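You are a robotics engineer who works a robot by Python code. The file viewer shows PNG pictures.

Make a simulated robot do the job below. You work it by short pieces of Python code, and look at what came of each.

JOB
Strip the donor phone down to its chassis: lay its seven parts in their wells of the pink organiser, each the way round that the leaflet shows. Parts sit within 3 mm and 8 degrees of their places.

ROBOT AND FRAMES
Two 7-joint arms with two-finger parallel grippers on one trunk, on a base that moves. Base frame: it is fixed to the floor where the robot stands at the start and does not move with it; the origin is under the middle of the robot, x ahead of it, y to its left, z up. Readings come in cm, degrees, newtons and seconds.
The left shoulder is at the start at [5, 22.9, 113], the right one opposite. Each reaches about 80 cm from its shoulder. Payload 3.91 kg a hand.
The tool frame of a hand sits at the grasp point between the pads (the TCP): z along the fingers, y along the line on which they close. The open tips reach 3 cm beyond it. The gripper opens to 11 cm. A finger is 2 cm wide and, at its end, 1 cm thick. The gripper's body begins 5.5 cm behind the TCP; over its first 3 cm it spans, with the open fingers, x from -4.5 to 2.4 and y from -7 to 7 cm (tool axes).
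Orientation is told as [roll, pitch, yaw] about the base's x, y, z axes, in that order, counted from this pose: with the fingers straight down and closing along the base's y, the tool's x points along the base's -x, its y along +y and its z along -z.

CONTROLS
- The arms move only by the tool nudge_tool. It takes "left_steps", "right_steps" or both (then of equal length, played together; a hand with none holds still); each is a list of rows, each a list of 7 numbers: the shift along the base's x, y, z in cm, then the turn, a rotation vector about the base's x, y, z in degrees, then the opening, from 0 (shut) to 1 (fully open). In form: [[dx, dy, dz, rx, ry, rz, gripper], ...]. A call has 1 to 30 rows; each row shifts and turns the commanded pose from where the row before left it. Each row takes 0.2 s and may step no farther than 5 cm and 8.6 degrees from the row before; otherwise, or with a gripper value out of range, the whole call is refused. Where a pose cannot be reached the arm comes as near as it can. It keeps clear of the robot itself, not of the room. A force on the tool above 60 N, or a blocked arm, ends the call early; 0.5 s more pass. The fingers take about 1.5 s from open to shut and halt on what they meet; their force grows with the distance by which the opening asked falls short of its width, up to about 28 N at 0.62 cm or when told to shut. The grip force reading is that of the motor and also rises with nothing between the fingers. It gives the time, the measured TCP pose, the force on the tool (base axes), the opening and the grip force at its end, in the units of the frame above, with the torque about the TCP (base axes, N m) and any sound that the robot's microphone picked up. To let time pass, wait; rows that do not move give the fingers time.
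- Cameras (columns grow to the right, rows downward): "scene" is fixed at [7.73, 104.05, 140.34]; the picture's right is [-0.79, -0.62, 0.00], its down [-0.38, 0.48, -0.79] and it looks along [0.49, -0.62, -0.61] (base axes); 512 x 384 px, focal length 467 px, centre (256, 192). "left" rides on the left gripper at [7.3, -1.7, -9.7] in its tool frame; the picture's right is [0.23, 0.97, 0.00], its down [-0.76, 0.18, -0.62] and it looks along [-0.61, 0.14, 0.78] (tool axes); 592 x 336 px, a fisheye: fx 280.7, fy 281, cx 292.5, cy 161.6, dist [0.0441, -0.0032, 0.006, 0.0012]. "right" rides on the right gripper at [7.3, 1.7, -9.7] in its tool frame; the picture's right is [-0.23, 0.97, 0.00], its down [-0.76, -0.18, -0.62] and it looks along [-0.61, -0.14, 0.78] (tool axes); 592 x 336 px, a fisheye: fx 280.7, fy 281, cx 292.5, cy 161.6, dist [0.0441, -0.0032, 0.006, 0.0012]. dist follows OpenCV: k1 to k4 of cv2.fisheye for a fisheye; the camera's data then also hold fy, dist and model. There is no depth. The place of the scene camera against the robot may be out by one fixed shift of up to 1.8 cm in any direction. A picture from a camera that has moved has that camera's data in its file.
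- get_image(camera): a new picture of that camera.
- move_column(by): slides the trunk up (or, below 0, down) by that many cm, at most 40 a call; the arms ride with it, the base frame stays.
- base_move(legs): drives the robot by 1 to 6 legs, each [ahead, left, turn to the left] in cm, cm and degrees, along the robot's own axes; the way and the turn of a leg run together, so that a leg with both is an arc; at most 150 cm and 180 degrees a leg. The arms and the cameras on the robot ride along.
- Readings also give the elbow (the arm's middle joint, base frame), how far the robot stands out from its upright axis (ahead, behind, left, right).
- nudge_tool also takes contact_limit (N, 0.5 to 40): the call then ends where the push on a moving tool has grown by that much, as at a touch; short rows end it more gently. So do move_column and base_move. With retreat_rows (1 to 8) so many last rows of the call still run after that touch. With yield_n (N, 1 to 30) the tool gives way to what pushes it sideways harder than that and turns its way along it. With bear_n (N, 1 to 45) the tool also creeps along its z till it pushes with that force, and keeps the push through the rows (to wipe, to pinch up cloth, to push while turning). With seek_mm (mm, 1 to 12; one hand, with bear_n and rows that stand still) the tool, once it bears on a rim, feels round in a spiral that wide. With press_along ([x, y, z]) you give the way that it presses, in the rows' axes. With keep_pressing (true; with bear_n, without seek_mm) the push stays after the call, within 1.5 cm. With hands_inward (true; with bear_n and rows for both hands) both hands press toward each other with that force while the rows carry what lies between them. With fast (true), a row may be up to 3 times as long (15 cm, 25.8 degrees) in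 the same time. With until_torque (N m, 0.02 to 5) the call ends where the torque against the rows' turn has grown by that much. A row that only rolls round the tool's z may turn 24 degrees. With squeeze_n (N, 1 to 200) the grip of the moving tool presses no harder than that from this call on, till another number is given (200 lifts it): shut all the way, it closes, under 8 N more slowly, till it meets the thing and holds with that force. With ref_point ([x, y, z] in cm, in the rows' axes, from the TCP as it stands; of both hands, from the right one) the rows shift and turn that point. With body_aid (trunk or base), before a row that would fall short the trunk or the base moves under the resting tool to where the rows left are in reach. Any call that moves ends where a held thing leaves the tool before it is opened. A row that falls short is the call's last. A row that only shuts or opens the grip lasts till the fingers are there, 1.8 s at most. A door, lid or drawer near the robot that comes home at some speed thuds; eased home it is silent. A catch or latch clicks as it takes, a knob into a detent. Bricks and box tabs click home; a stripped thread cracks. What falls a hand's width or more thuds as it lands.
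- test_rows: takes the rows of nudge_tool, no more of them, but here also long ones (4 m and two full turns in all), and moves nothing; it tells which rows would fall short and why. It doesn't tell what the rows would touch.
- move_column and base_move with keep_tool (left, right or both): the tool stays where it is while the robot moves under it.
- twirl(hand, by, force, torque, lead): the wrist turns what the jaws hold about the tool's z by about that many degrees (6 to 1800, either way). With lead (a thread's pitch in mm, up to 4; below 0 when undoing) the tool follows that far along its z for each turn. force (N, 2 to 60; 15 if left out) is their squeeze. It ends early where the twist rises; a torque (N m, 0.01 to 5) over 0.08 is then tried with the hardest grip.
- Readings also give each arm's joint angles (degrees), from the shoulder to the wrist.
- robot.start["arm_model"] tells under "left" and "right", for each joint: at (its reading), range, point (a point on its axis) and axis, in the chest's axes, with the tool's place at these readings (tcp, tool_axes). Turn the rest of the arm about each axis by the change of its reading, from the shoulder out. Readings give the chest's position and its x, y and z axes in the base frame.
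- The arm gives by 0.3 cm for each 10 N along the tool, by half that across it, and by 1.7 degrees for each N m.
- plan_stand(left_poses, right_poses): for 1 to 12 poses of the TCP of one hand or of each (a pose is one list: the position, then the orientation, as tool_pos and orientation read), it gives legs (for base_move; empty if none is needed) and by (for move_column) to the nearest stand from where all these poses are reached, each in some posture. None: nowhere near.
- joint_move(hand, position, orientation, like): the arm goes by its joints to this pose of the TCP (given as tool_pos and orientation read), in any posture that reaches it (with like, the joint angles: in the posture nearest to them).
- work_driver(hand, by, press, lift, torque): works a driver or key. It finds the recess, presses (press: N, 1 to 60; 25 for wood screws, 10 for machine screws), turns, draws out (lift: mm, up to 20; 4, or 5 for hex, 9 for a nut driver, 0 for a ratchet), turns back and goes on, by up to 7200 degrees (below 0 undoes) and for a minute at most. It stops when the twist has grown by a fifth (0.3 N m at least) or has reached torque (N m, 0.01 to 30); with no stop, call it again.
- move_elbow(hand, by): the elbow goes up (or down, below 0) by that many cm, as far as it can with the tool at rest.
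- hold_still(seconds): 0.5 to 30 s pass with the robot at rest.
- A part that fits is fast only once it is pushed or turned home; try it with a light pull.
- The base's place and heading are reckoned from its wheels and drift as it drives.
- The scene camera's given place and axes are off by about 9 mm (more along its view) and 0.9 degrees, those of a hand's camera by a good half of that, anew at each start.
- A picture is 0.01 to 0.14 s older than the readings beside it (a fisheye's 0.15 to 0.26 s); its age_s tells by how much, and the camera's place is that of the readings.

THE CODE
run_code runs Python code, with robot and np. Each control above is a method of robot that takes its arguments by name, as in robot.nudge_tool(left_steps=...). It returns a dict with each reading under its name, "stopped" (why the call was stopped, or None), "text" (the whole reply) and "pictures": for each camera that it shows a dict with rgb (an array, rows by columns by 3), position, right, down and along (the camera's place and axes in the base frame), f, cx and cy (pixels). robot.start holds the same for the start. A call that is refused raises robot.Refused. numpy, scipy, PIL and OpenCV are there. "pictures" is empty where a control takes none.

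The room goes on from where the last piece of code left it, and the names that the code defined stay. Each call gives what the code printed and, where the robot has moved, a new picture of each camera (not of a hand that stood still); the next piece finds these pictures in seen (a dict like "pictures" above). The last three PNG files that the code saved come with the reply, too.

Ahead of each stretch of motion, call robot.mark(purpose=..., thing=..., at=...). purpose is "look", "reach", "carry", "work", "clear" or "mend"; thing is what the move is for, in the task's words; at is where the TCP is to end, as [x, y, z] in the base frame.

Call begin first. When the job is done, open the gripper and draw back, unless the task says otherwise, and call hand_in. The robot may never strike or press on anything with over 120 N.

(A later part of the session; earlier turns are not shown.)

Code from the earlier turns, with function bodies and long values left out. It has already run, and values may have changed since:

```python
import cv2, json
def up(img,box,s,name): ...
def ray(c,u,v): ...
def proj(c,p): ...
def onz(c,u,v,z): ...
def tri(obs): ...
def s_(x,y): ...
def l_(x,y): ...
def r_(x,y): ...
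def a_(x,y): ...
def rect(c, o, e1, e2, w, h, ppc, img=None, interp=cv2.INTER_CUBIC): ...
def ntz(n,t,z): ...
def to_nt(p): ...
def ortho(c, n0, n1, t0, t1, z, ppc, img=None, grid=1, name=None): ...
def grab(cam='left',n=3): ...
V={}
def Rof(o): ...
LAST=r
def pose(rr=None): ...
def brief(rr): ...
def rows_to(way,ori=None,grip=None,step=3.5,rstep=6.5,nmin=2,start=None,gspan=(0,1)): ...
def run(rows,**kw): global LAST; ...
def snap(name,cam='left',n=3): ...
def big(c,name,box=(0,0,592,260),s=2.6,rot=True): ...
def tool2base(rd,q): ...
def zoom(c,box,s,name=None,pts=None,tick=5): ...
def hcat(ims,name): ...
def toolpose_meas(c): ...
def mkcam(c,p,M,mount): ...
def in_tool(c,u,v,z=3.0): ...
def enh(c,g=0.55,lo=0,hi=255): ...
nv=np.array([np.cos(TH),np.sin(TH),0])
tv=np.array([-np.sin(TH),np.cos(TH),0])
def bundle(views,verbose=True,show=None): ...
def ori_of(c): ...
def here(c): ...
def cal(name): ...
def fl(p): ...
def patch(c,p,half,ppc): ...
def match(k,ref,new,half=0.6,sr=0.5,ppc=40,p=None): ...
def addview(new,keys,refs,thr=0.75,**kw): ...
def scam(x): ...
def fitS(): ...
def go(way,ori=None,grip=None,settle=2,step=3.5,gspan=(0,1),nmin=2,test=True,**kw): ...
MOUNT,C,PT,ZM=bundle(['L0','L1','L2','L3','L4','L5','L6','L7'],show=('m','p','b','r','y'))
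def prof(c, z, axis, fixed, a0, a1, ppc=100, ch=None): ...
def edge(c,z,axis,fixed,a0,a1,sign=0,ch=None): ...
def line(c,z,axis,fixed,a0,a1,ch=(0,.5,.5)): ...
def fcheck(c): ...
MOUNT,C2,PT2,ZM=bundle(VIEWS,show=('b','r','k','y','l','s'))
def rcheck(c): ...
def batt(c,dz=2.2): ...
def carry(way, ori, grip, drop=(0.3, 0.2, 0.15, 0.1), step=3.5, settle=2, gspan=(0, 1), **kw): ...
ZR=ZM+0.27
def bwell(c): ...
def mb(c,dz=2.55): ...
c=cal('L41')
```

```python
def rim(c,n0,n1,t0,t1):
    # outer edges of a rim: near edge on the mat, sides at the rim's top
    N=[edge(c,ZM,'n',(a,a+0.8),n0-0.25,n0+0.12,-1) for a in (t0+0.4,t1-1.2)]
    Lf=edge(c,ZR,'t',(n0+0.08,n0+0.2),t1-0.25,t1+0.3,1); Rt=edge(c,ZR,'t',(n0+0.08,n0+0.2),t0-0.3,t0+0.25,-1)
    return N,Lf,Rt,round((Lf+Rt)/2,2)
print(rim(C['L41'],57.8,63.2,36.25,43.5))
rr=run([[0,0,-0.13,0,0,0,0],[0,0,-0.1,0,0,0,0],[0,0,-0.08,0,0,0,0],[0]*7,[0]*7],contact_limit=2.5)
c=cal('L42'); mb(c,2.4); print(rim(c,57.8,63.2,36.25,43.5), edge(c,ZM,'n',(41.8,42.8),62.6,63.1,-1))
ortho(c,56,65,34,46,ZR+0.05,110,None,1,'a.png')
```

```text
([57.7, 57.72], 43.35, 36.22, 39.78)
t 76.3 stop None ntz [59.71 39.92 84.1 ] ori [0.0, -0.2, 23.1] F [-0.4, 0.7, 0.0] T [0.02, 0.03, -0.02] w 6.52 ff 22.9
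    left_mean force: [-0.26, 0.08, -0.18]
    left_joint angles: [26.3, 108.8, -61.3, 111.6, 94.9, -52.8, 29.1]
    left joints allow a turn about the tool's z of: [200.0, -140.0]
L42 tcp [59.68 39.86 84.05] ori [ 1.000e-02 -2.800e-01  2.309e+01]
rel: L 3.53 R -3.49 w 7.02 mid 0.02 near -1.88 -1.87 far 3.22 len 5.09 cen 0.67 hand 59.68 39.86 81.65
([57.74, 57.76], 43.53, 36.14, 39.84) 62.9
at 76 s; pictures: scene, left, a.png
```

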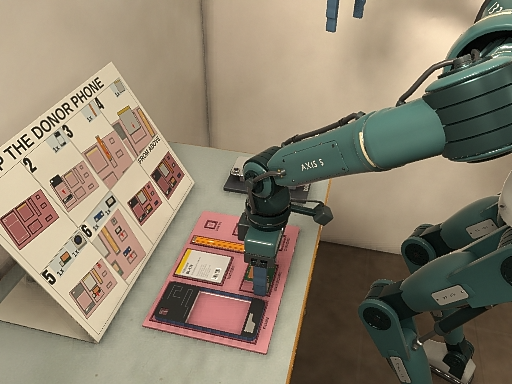

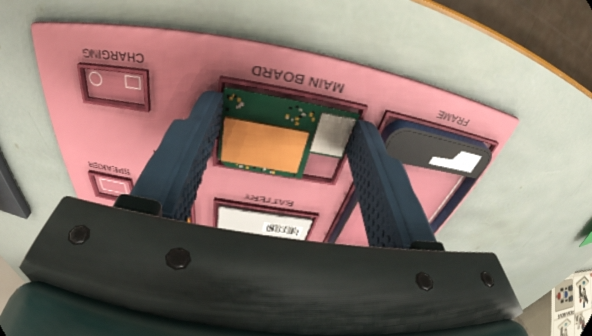

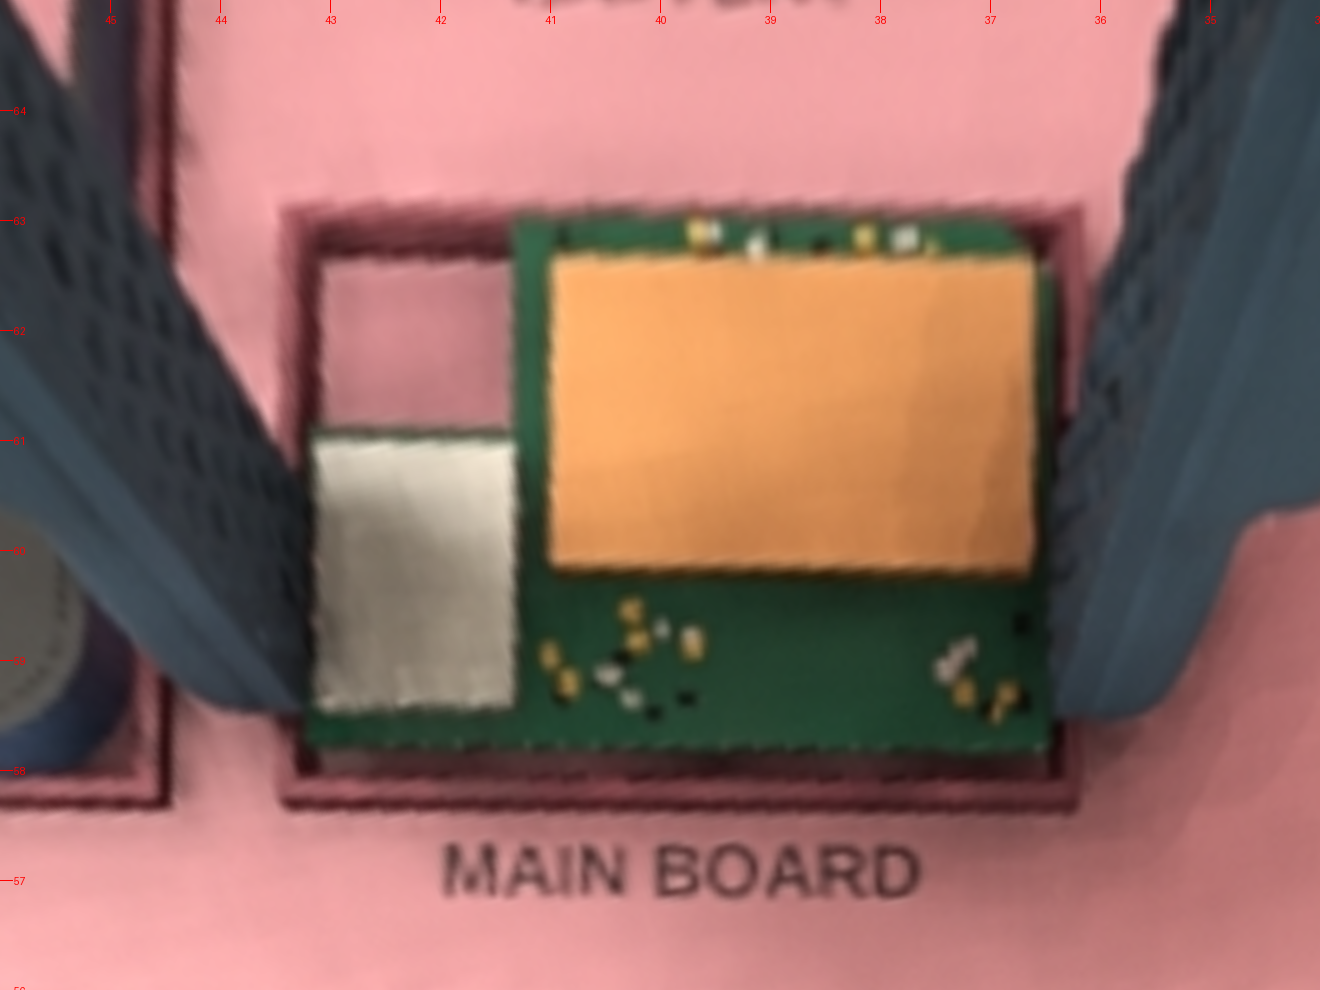

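```python
robot.mark(purpose='clear',thing='the main board',at=fl(ntz(59.76,39.87,84.0)))
rr=run([[0,0,0,0,0,0,0.64],[0,0,0,0,0,0,0.64]])
c=cal('L43'); V['S43']=grab('scene',4)
ortho(c,56,65,34,46,ZR,110,None,1,'a.png')
zoom(V['S43'],(218,146,322,206),12,'c.png')
ortho(C['L36'],70,74.5,12,16.5,84.55,200,None,0.5,'b.png')
```

```text
t 77.1 stop None ntz [59.71 39.92 84.1 ] ori [0.0, -0.2, 23.1] F [0.2, 0.2, 0.1] T [-0.03, 0.0, 0.01] w 6.98 ff 0.1
    left_mean force: [-0.08, -0.33, -0.15]
    left_joint angles: [26.3, 108.8, -61.3, 111.6, 94.9, -52.8, 29.1]
    left joints allow a turn about the tool's z of: [200.0, -140.0]
L43 tcp [59.68 39.86 84.05] ori [ 1.000e-02 -2.800e-01  2.309e+01]
at 77 s; pictures: scene, left, a.png, c.png, b.png
```

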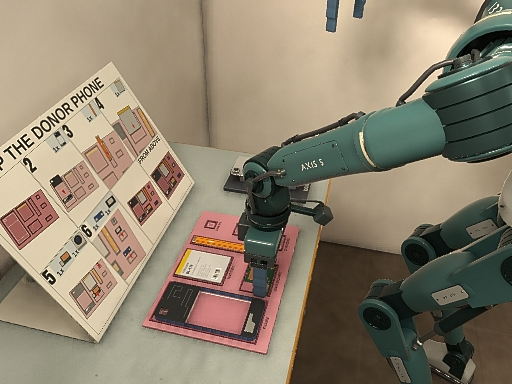

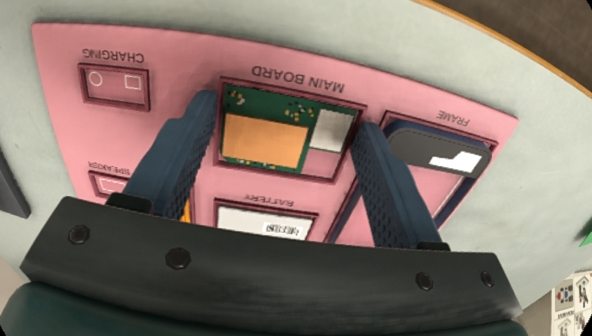

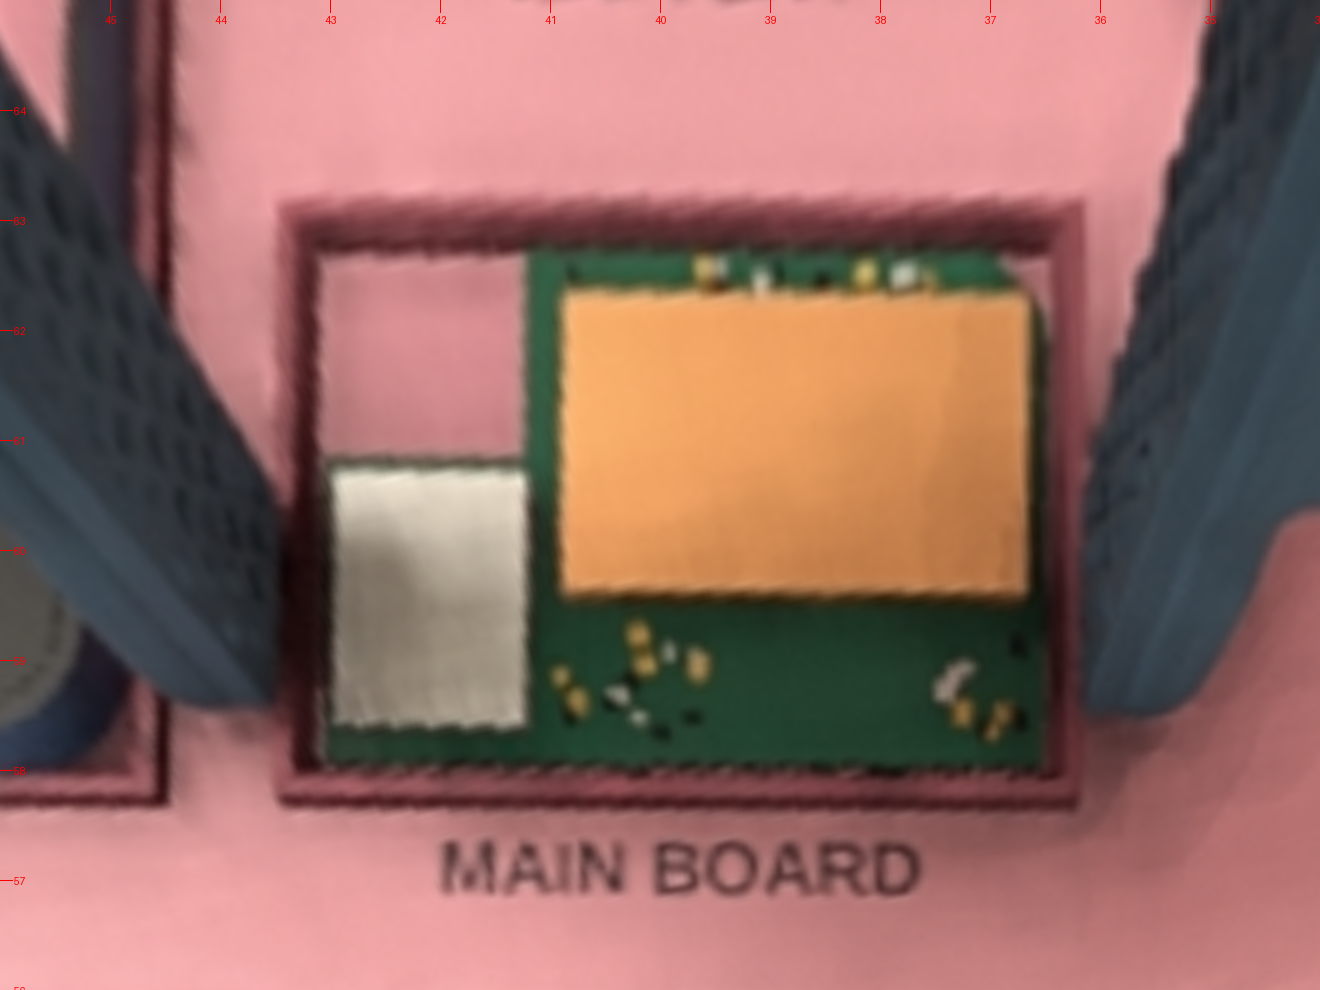

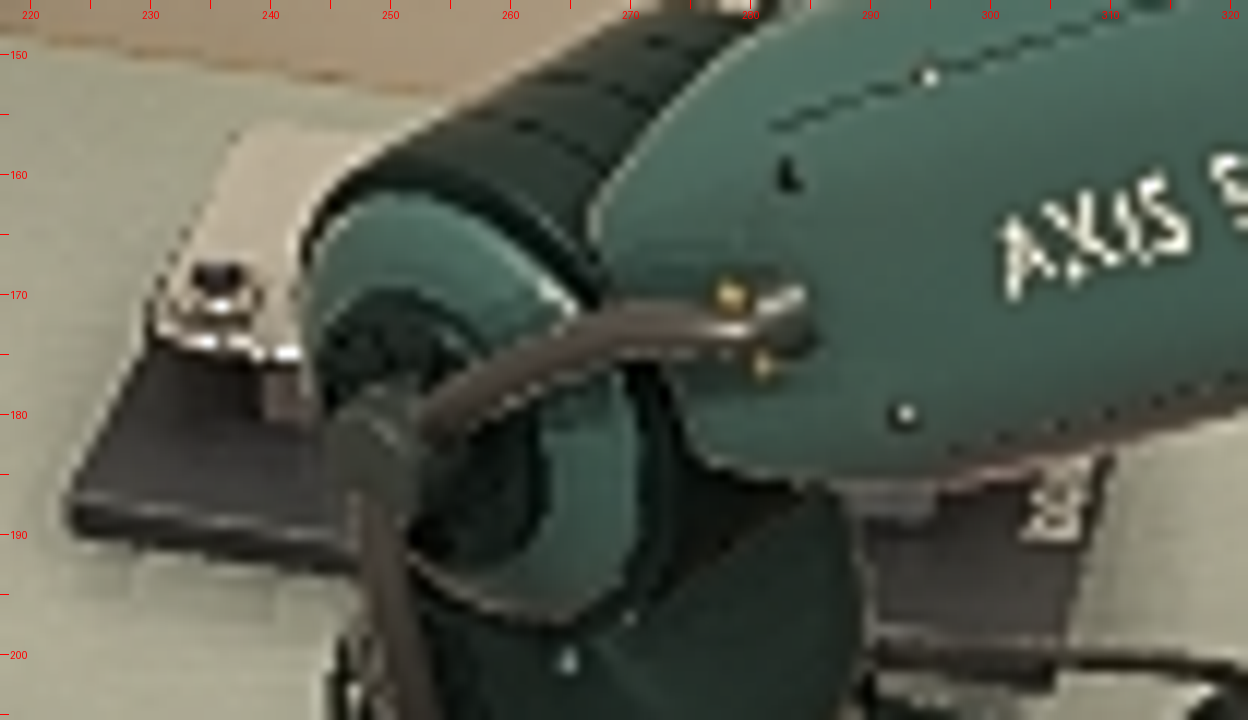

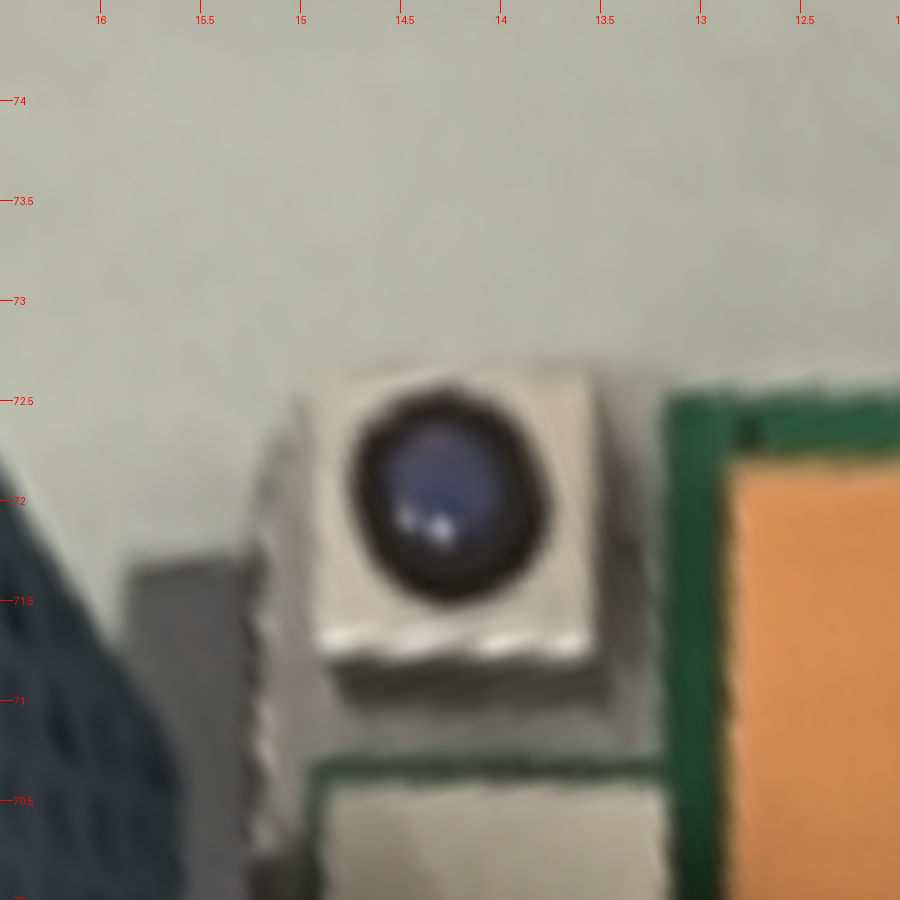

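```python
CMD=[ntz(59.76,39.87,84.0),Rof([0,-0.1,23.15])]
robot.mark(purpose='reach',thing='the camera module',at=fl(ntz(72.1,14.23,86.8)))
carry([(60.2,39.0,86.8),(67,24,89.6),(71.6,15.2,89.2),(72.1,14.23,87.2)],[0,0,23.15],0.2,gspan=(0.2,0.6))
c=cal('L44')
ortho(c,68,76,10,18,84.53,130,None,0.5,'a.png')
```

```text
t 80.8 stop None ntz [72.02 14.27 87.18] ori [-0.2, -0.1, 23.2] F [0.2, 0.2, 0.6] T [0.0, 0.01, 0.04] w 2.23 ff 0.0
    left_mean force: [-0.04, 0.23, -0.3]
    left_joint angles: [49.4, 52.3, -45.3, 94.0, 67.0, -101.1, 52.7]
    left joints allow a turn about the tool's z of: [220.0, -120.0]
L44 tcp [71.95 14.2  87.19] ori [-0.21 -0.11 23.18]
at 81 s; pictures: scene, left, a.png
```

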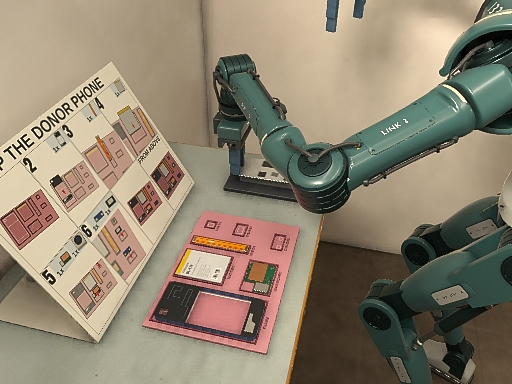

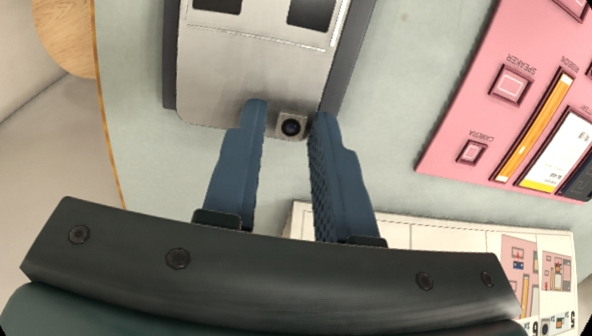

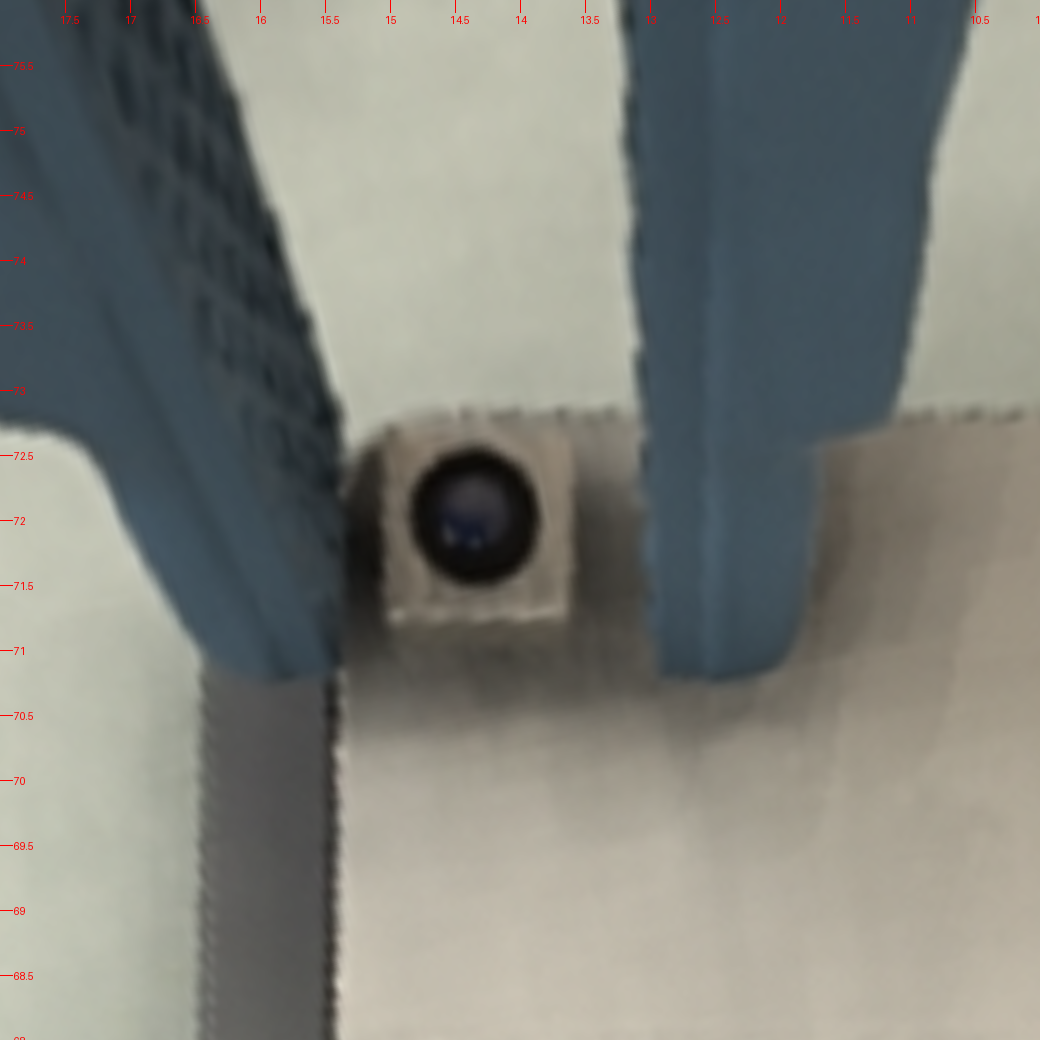

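```python
d=0.09*tv+0.03*nv; g=0.2
rr=run([[d[0],d[1],-0.2,0,0,0,g],[0,0,-0.15,0,0,0,g],[0,0,0,0,0,0,g],[0,0,0,0,0,0,g]],contact_limit=2.5)
c=cal('L45')
ortho(c,69,75,11,18,84.53,130,None,0.5,'a.png')
```

```text
t 81.8 stop None ntz [72.03 14.27 86.95] ori [-0.2, -0.1, 23.1] F [-0.6, 1.0, 0.0] T [0.02, 0.01, -0.01] w 2.23 ff 0.0
    left_mean force: [-0.05, -0.05, -0.05]
    left_joint angles: [49.2, 52.3, -45.3, 93.8, 66.8, -100.8, 52.6]
    left joints allow a turn about the tool's z of: [220.0, -130.0]
L45 tcp [71.99 14.27 86.96] ori [-0.23 -0.07 23.15]
at 82 s; pictures: scene, a.png
```

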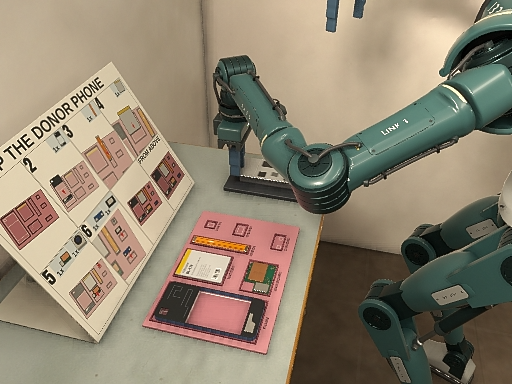

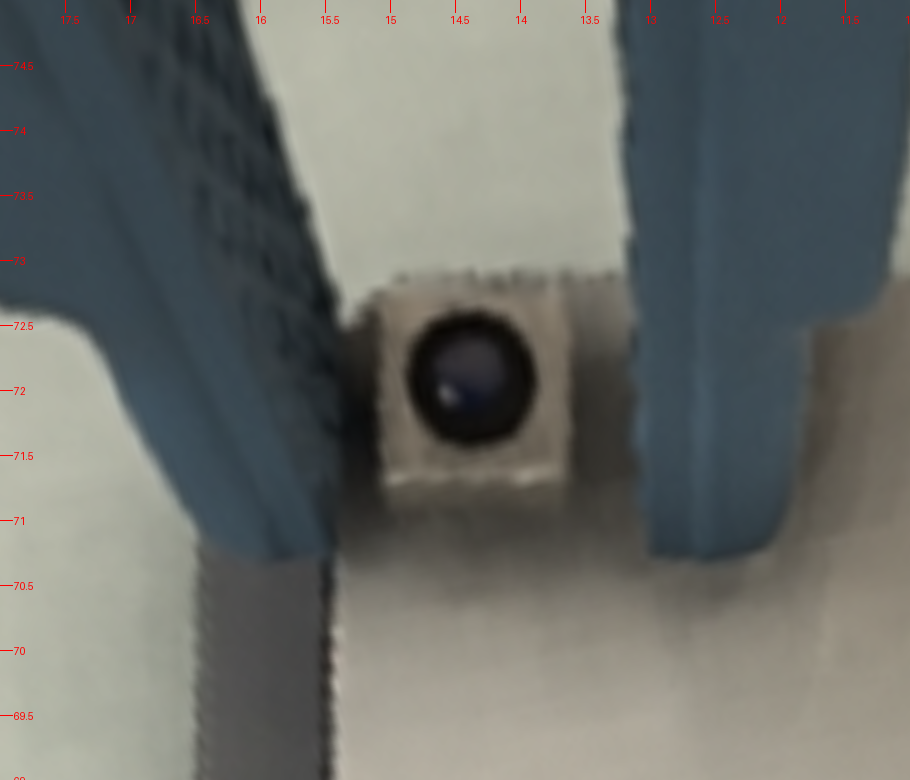

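```python
d=0.04*tv
run([[d[0],d[1],-0.03,0,0,0,0.2],[0]*7,[0]*7,[0]*7],squeeze_n=22)
c=cal('L46')
robot.mark(purpose='carry',thing='the camera module',at=fl(ntz(72.1,14.3,88.5)))
if LAST['left_grip_width']>1.2:
    run([[0,0,0.1,0,0,0,0],[0,0,0.12,0,0,0,0],[0,0,0.15,0,0,0,0],[0,0,0.3,0,0,0,0],[0,0,0.5,0,0,0,0],[0,0,0.4,0,0,0,0],[0]*7,[0]*7],contact_limit=15)
c=cal('L47')
hcat([ortho(C['L46'],69,75,12,17,C['L46']['tp'][2]-2.33,130,None,0.5),ortho(c,69,75,12,17,c['tp'][2]-2.33,130,None,0.5)],'a.png')
```

```text
t 83.1 stop None ntz [72.02 14.32 86.95] ori [-0.2, -0.1, 23.2] F [0.2, 0.9, 0.3] T [-0.01, 0.0, -0.02] w 1.27 ff 18.1
    left_mean force: [0.03, 0.91, 0.2]
    left_joint angles: [49.2, 52.4, -45.3, 93.7, 66.8, -100.8, 52.4]
    left joints allow a turn about the tool's z of: [220.0, -130.0]
L46 tcp [72.01 14.27 86.98] ori [-0.13 -0.08 23.19]
t 84.9 stop None ntz [71.93 14.46 88.36] ori [-0.2, -0.1, 23.2] F [0.0, 0.0, 0.5] T [-0.05, 0.01, -0.01] w 1.27 ff 18.3
    left_mean force: [0.01, -0.48, -0.2]
    left_joint angles: [50.3, 52.7, -44.6, 94.6, 67.8, -102.7, 52.9]
    left joints allow a turn about the tool's z of: [220.0, -120.0]
    heard: pop
L47 tcp [71.97 14.43 88.4 ] ori [-0.19 -0.03 23.2 ]
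at 85 s; pictures: scene, left, a.png
```

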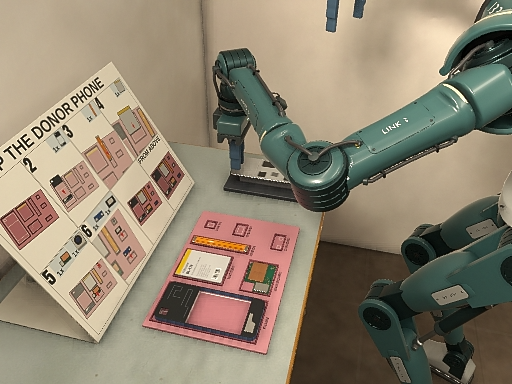

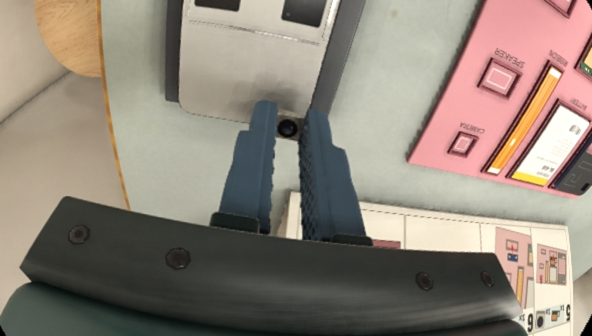

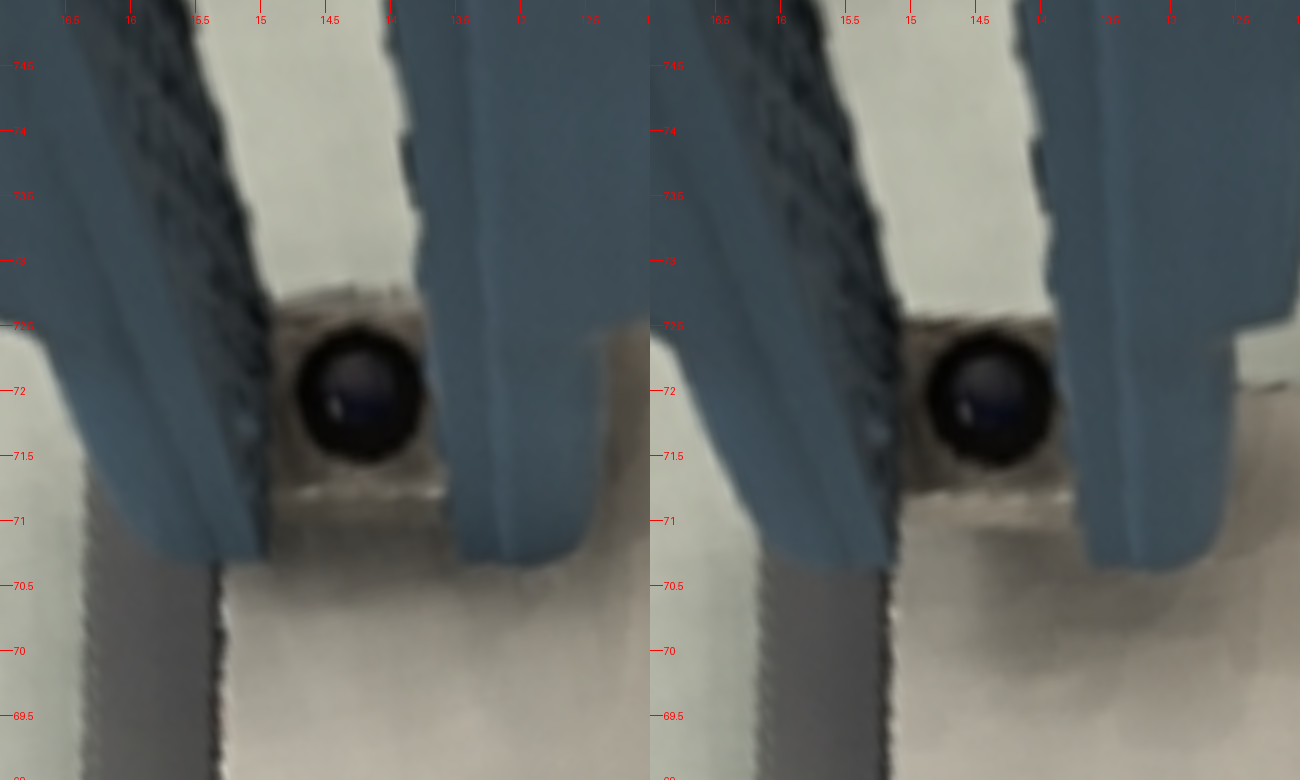

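```python
CMD=[ntz(72.05,14.38,88.42),Rof([-0.1,-0.05,23.18])]
robot.mark(purpose='carry',thing='the camera module',at=fl(ntz(72.96,28.9,84.0)))
carry([(72.3,18.5,88.7),(72.85,26.5,87.2),(72.96,28.9,84.4)],[0,0,23.15],0.0,step=3)
c=cal('L48')
hcat([ortho(c,70,76,26.5,31.5,ZM,130,None,0.5),ortho(c,70,76,26.5,31.5,c['tp'][2]-2.33,130,None,0.5)],'a.png')
ortho(c,65,77,24,44,ZM,60,None,1,'b.png')
```

```text
t 87.6 stop None ntz [73.01 28.94 84.35] ori [0.2, 0.0, 23.1] F [-0.6, 0.1, -1.1] T [0.0, 0.03, -0.01] w 1.27 ff 18.2
    left_mean force: [-0.09, -0.21, -0.15]
    left_joint angles: [36.8, 70.1, -39.7, 89.5, 74.0, -88.9, 34.9]
    left joints allow a turn about the tool's z of: [200.0, -140.0]
L48 tcp [73.04 28.86 84.37] ori [1.700e-01 1.000e-02 2.311e+01]
at 88 s; pictures: scene, left, a.png, b.png
```

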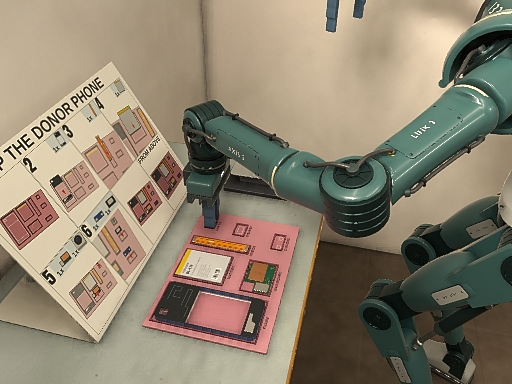

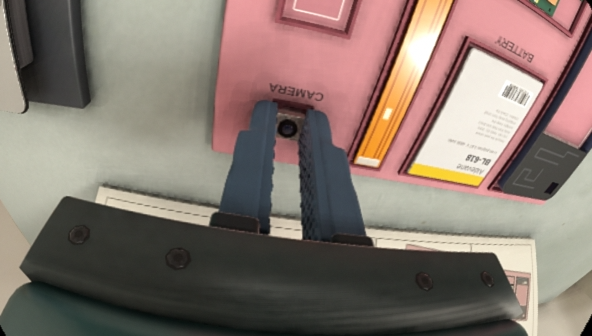

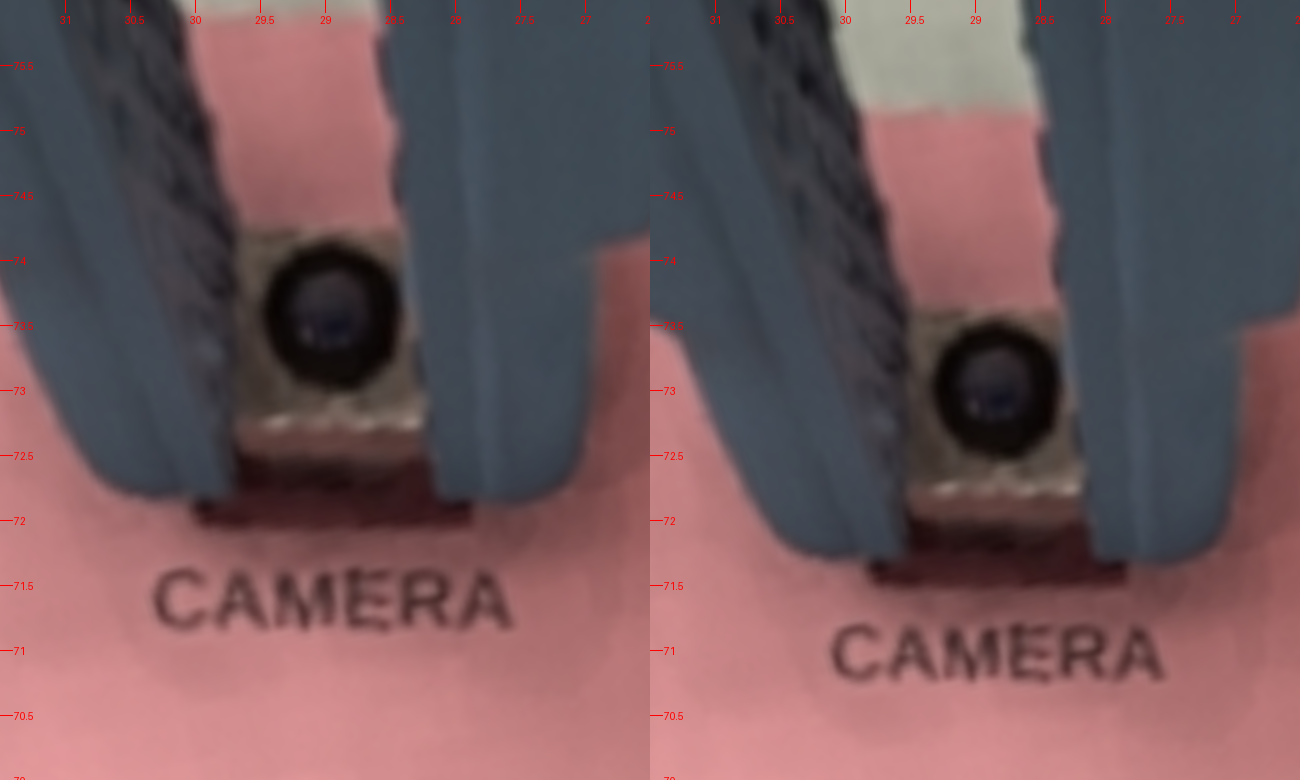

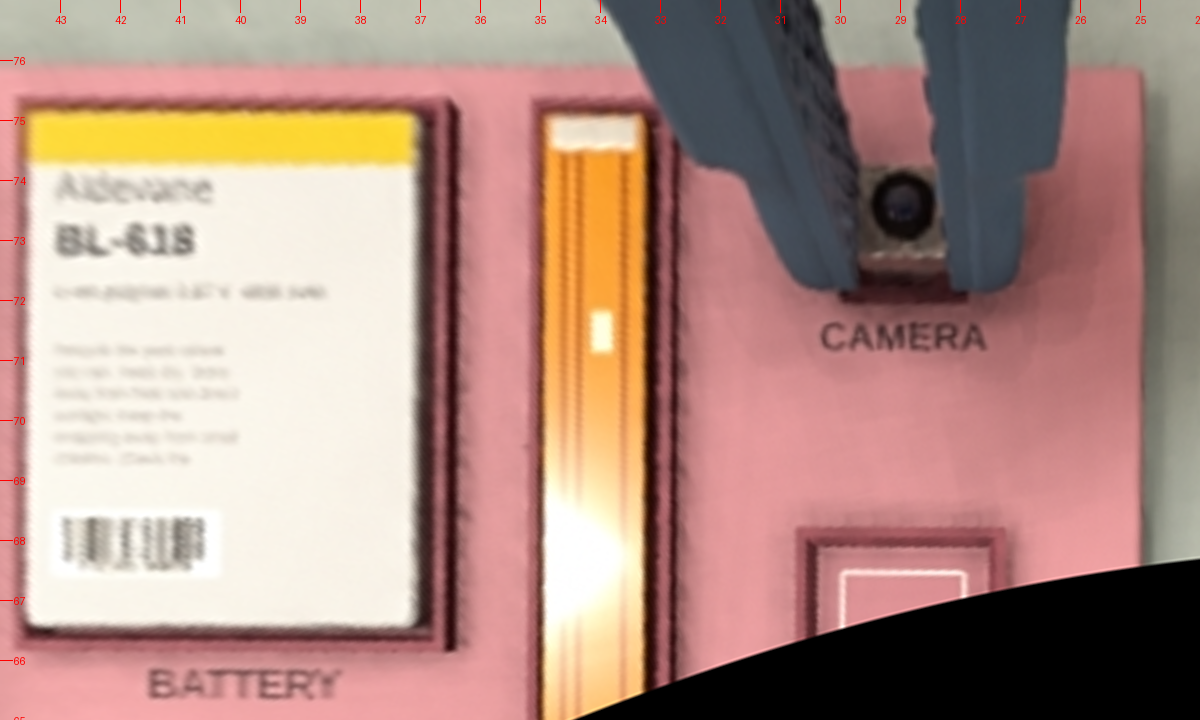

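```python
def textoff(c,ref,box,ppc=60):
    # shift of a flat print in view c against view ref
    n0,n1,t0,t1=box
    a=np.asarray(ortho(ref,n0,n1,t0,t1,ZM,ppc,None,0)).astype(np.float32).mean(2); b=np.asarray(ortho(c,n0-.4,n1+.4,t0-.4,t1+.4,ZM,ppc,None,0)).astype(np.float32).mean(2)
    a=np.log(a+5);b=np.log(b+5); a-=cv2.GaussianBlur(a,(0,0),12); b-=cv2.GaussianBlur(b,(0,0),12)
    m=cv2.matchTemplate(b,a,cv2.TM_CCOEFF_NORMED); _,mx,_,(x,y)=cv2.minMaxLoc(m)
    return round(.4-y/ppc,2),round(.4-x/ppc,2),round(mx,2)
TB=(71.05,71.7,27.5,30.4)
print(textoff(C['L48'],C['L24'],TB))
d=0.05*tv
rr=run([[d[0],d[1],-0.12,0,0,0,0],[0,0,-0.1,0,0,0,0],[0,0,-0.08,0,0,0,0],[0,0,-0.07,0,0,0,0],[0]*7,[0]*7],contact_limit=2.5)
c=cal('L49'); o=textoff(c,C['L24'],TB); h=to_nt(c['tp']); print(o,'needs',72.965+o[0]-(h[0]-0.10),28.945+o[1]-(h[1]-0.06))
hcat([ortho(c,70,76,26.5,31.5,ZM,130,None,0.5),ortho(c,70,76,26.5,31.5,c['tp'][2]-2.33,130,None,0.5)],'a.png')
```

```text
(0.0, -0.03, 0.94)
t 89.0 stop None ntz [72.98 28.99 83.98] ori [0.2, -0.1, 23.2] F [1.4, 0.4, 1.0] T [0.02, -0.02, -0.01] w 1.27 ff 18.2
    left_mean force: [0.85, 0.59, 0.93]
    left_joint angles: [36.4, 70.1, -39.8, 89.5, 73.9, -88.3, 34.9]
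    left joints allow a turn about the tool's z of: [200.0, -140.0]
L49 tcp [73.04 28.98 83.96] ori [ 0.23 -0.07 23.19]
(0.0, 0.08, 0.94) needs 0.025460507372031316 0.1053184122218056
at 89 s; pictures: scene, left, a.png
```

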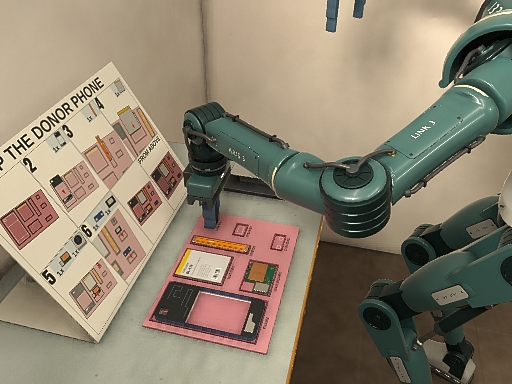

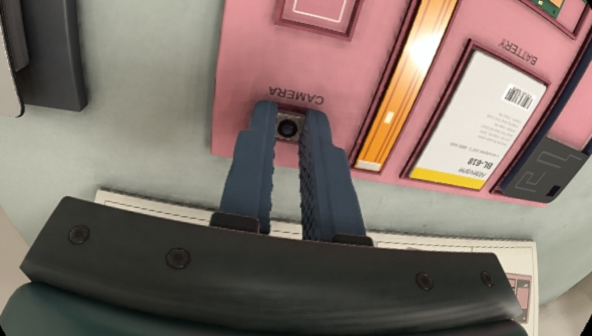

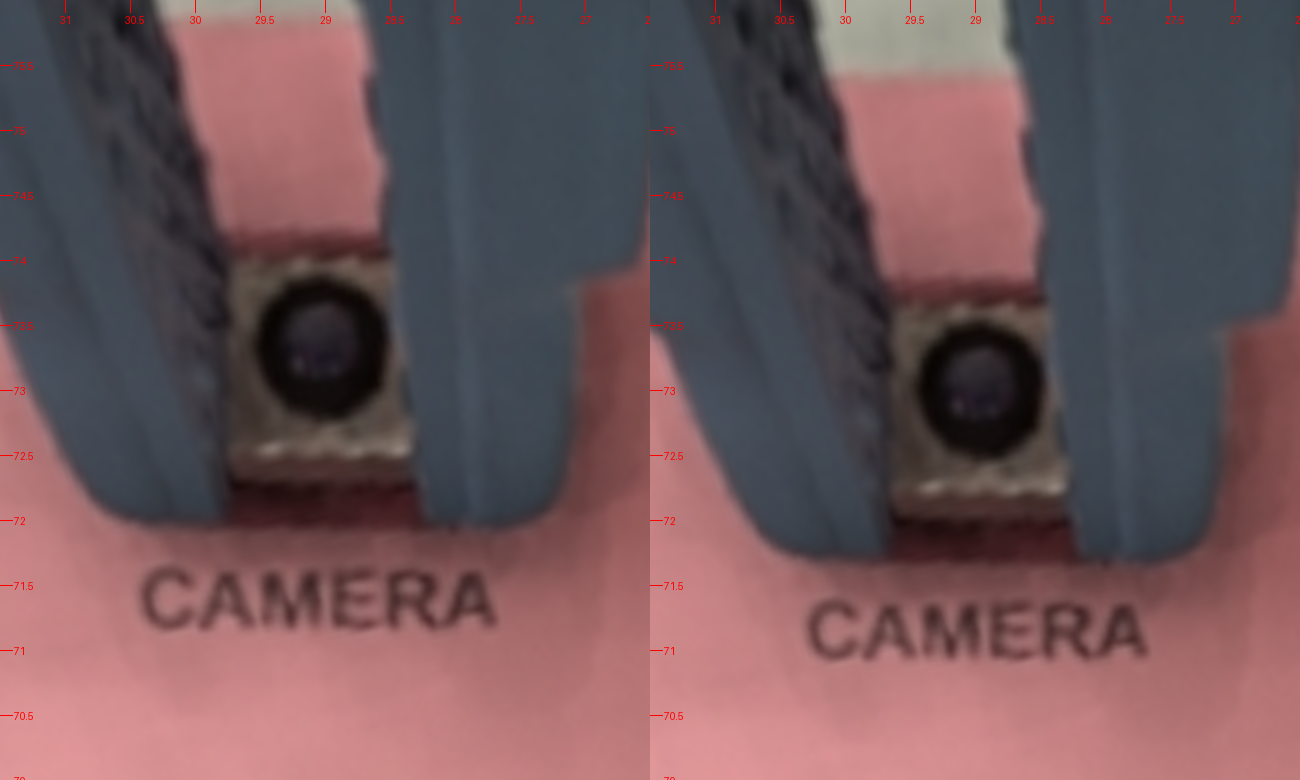

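```python
d=0.05*tv
rr=run([[d[0],d[1],0.02,0,0,0,0],[0]*7])
robot.mark(purpose='clear',thing='the camera module',at=fl(ntz(72.96,28.95,84.0)))
rr=run([[0,0,0,0,0,0,0.2],[0,0,0,0,0,0,0.2]])
c=cal('L50'); V['S50']=grab('scene',4)
hcat([ortho(c,70,76,26.5,31.5,ZR,130,None,0.5),ortho(c,70,76,26.5,31.5,ZM+.44,130,None,0.5)],'a.png')
hcat([ortho(C['L11'],55.5,61,7,16.5,84.25,150,None,0.5)],'b.png')
hcat([ortho(C['L41'],56.5,61.5,27,33.5,ZM,150,None,0.5)],'c.png')
```

```text
t 89.5 stop None ntz [72.98 28.99 83.98] ori [0.2, -0.1, 23.2] F [1.5, 0.8, 1.4] T [0.06, -0.01, 0.03] w 1.27 ff 17.9
    left_joint angles: [36.4, 70.1, -39.8, 89.5, 73.9, -88.3, 34.9]
    left joints allow a turn about the tool's z of: [200.0, -140.0]
t 90.3 stop None ntz [72.97 29.11 84.01] ori [0.3, 0.0, 23.2] F [-0.3, -0.1, -0.7] T [-0.01, -0.02, 0.0] w 2.21 ff 0.1
    left_mean force: [0.37, 0.57, 0.56]
    left_joint angles: [36.2, 70.3, -39.7, 89.6, 74.0, -88.2, 34.9]
    left joints allow a turn about the tool's z of: [200.0, -140.0]
L50 tcp [72.98 28.96 84.01] ori [ 0.3  -0.03 23.2 ]
at 90 s; pictures: scene, left, a.png, b.png, c.png
```

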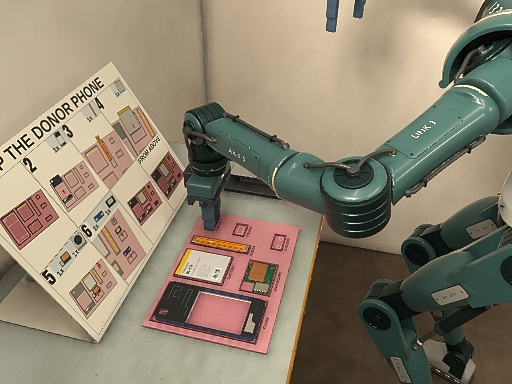

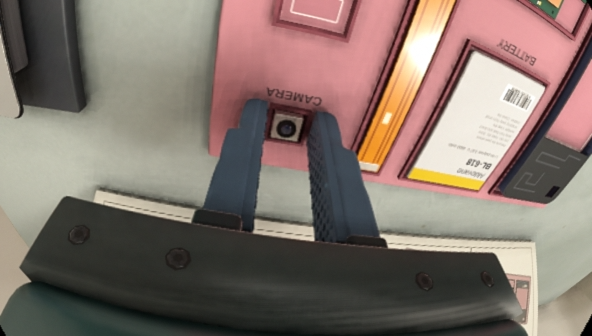

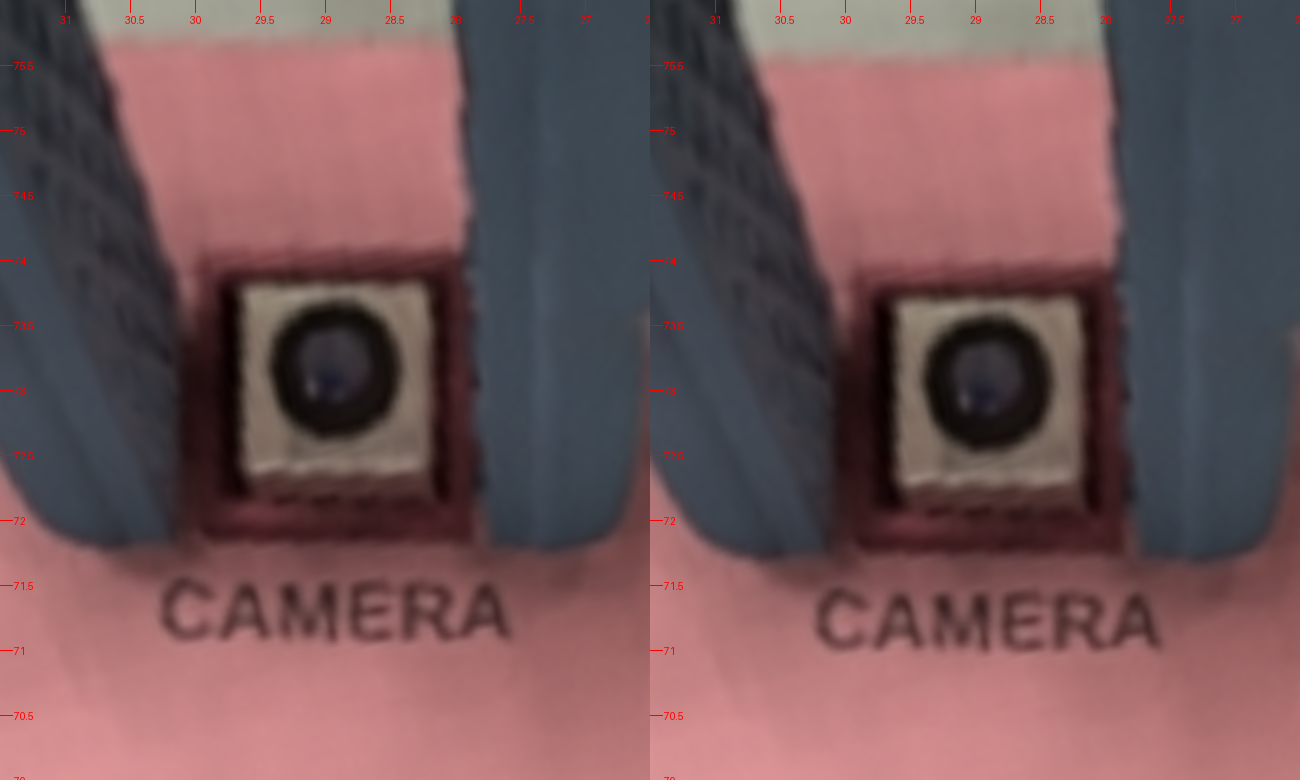

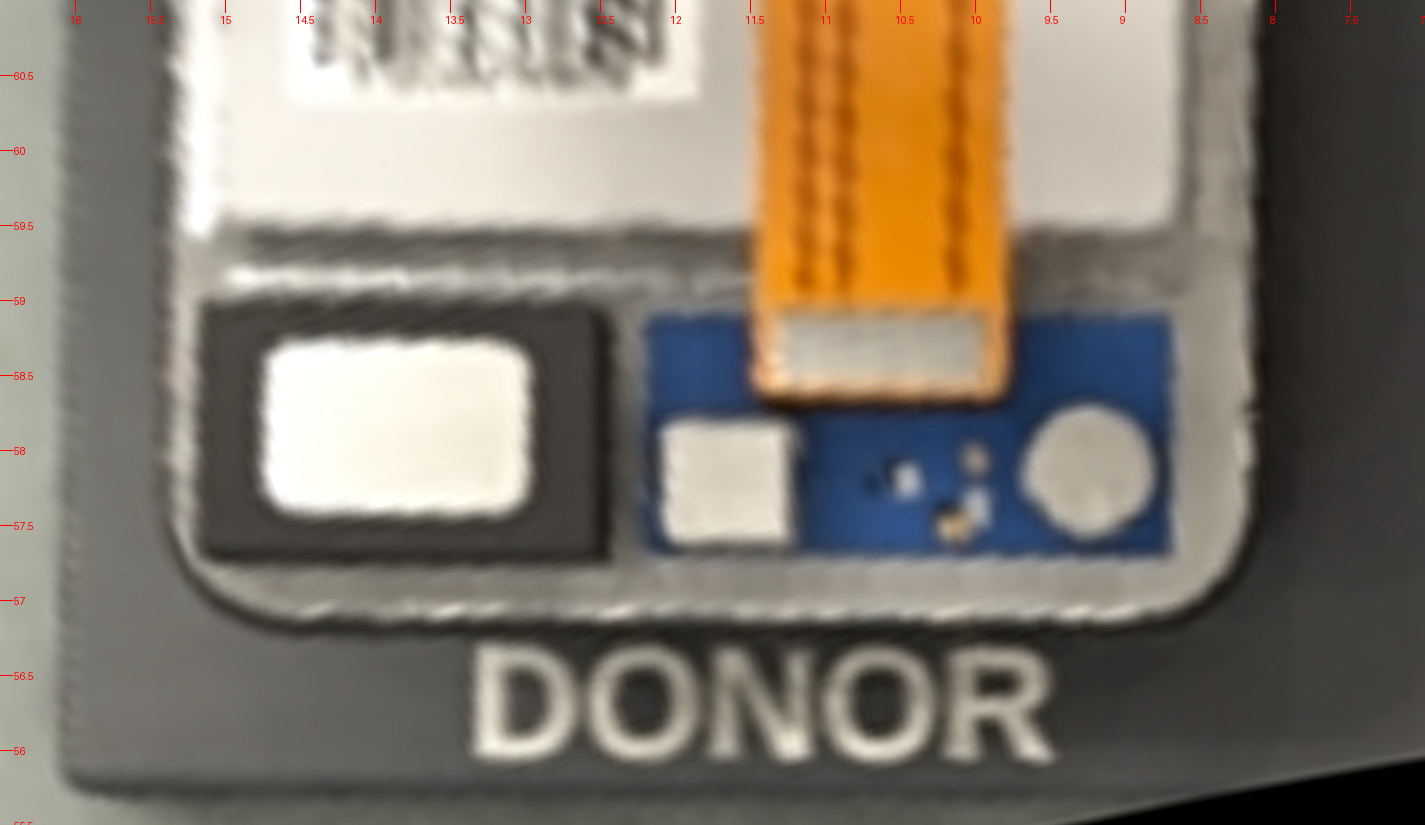

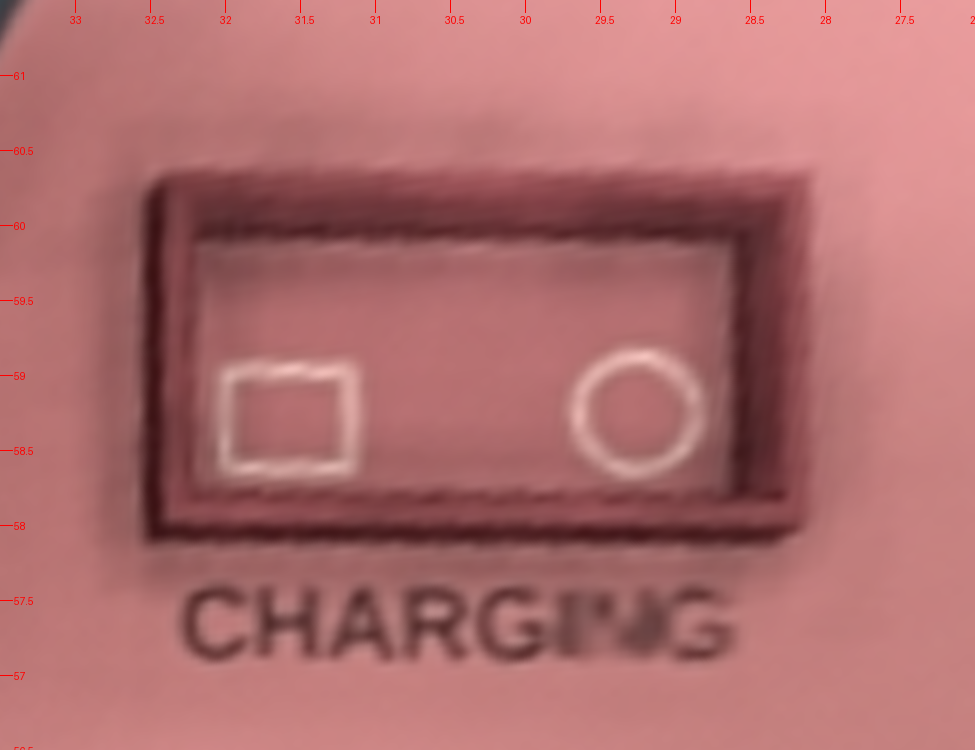

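```python
# from here on the finger centre is the TCP: the map shifts by (+0.2,+0.05)
MOUNT0=MOUNT.copy(); MOUNT=MOUNT0+np.array([-0.2,0.05,0,0,0,0]); SH=0.2*nv+0.05*tv
def shifted(c): d=dict(c); d['position']=c['position']+SH; return d
CMD=[ntz(72.96,28.97,84.03),Rof([0.1,0,23.17])]
robot.mark(purpose='reach',thing='the speaker',at=fl(ntz(58.25,13.82,86.85)))
rr=carry([(72.5,28.5,86.6),(66,22,89.6),(59,14.6,89.2),(58.25,13.82,87.45)],[0,0,-66.85],0.22,gspan=(0.2,0.6))
if rr is not None:
    c=cal('L51')
    hcat([ortho(c,55,62,8,17,84.58,100,None,0.5),ortho(shifted(C['L11']),55,62,11,17,84.58,100,None,0.5)],'a.png')
```

```text
t 95.4 stop None ntz [58.27 13.78 87.44] ori [-0.3, -0.2, -67.0] F [-0.8, 0.4, 0.5] T [0.0, 0.01, 0.01] w 2.41 ff 0.0
    left_mean force: [-0.34, -0.23, -0.29]
    left_joint angles: [40.6, 64.3, -47.5, 125.5, 72.2, -97.8, -15.0]
    left joints allow a turn about the tool's z of: [160.0, -190.0]
L51 tcp [58.28 13.8  87.46] ori [ -0.19  -0.14 -66.96]
at 95 s; pictures: scene, left, a.png
```

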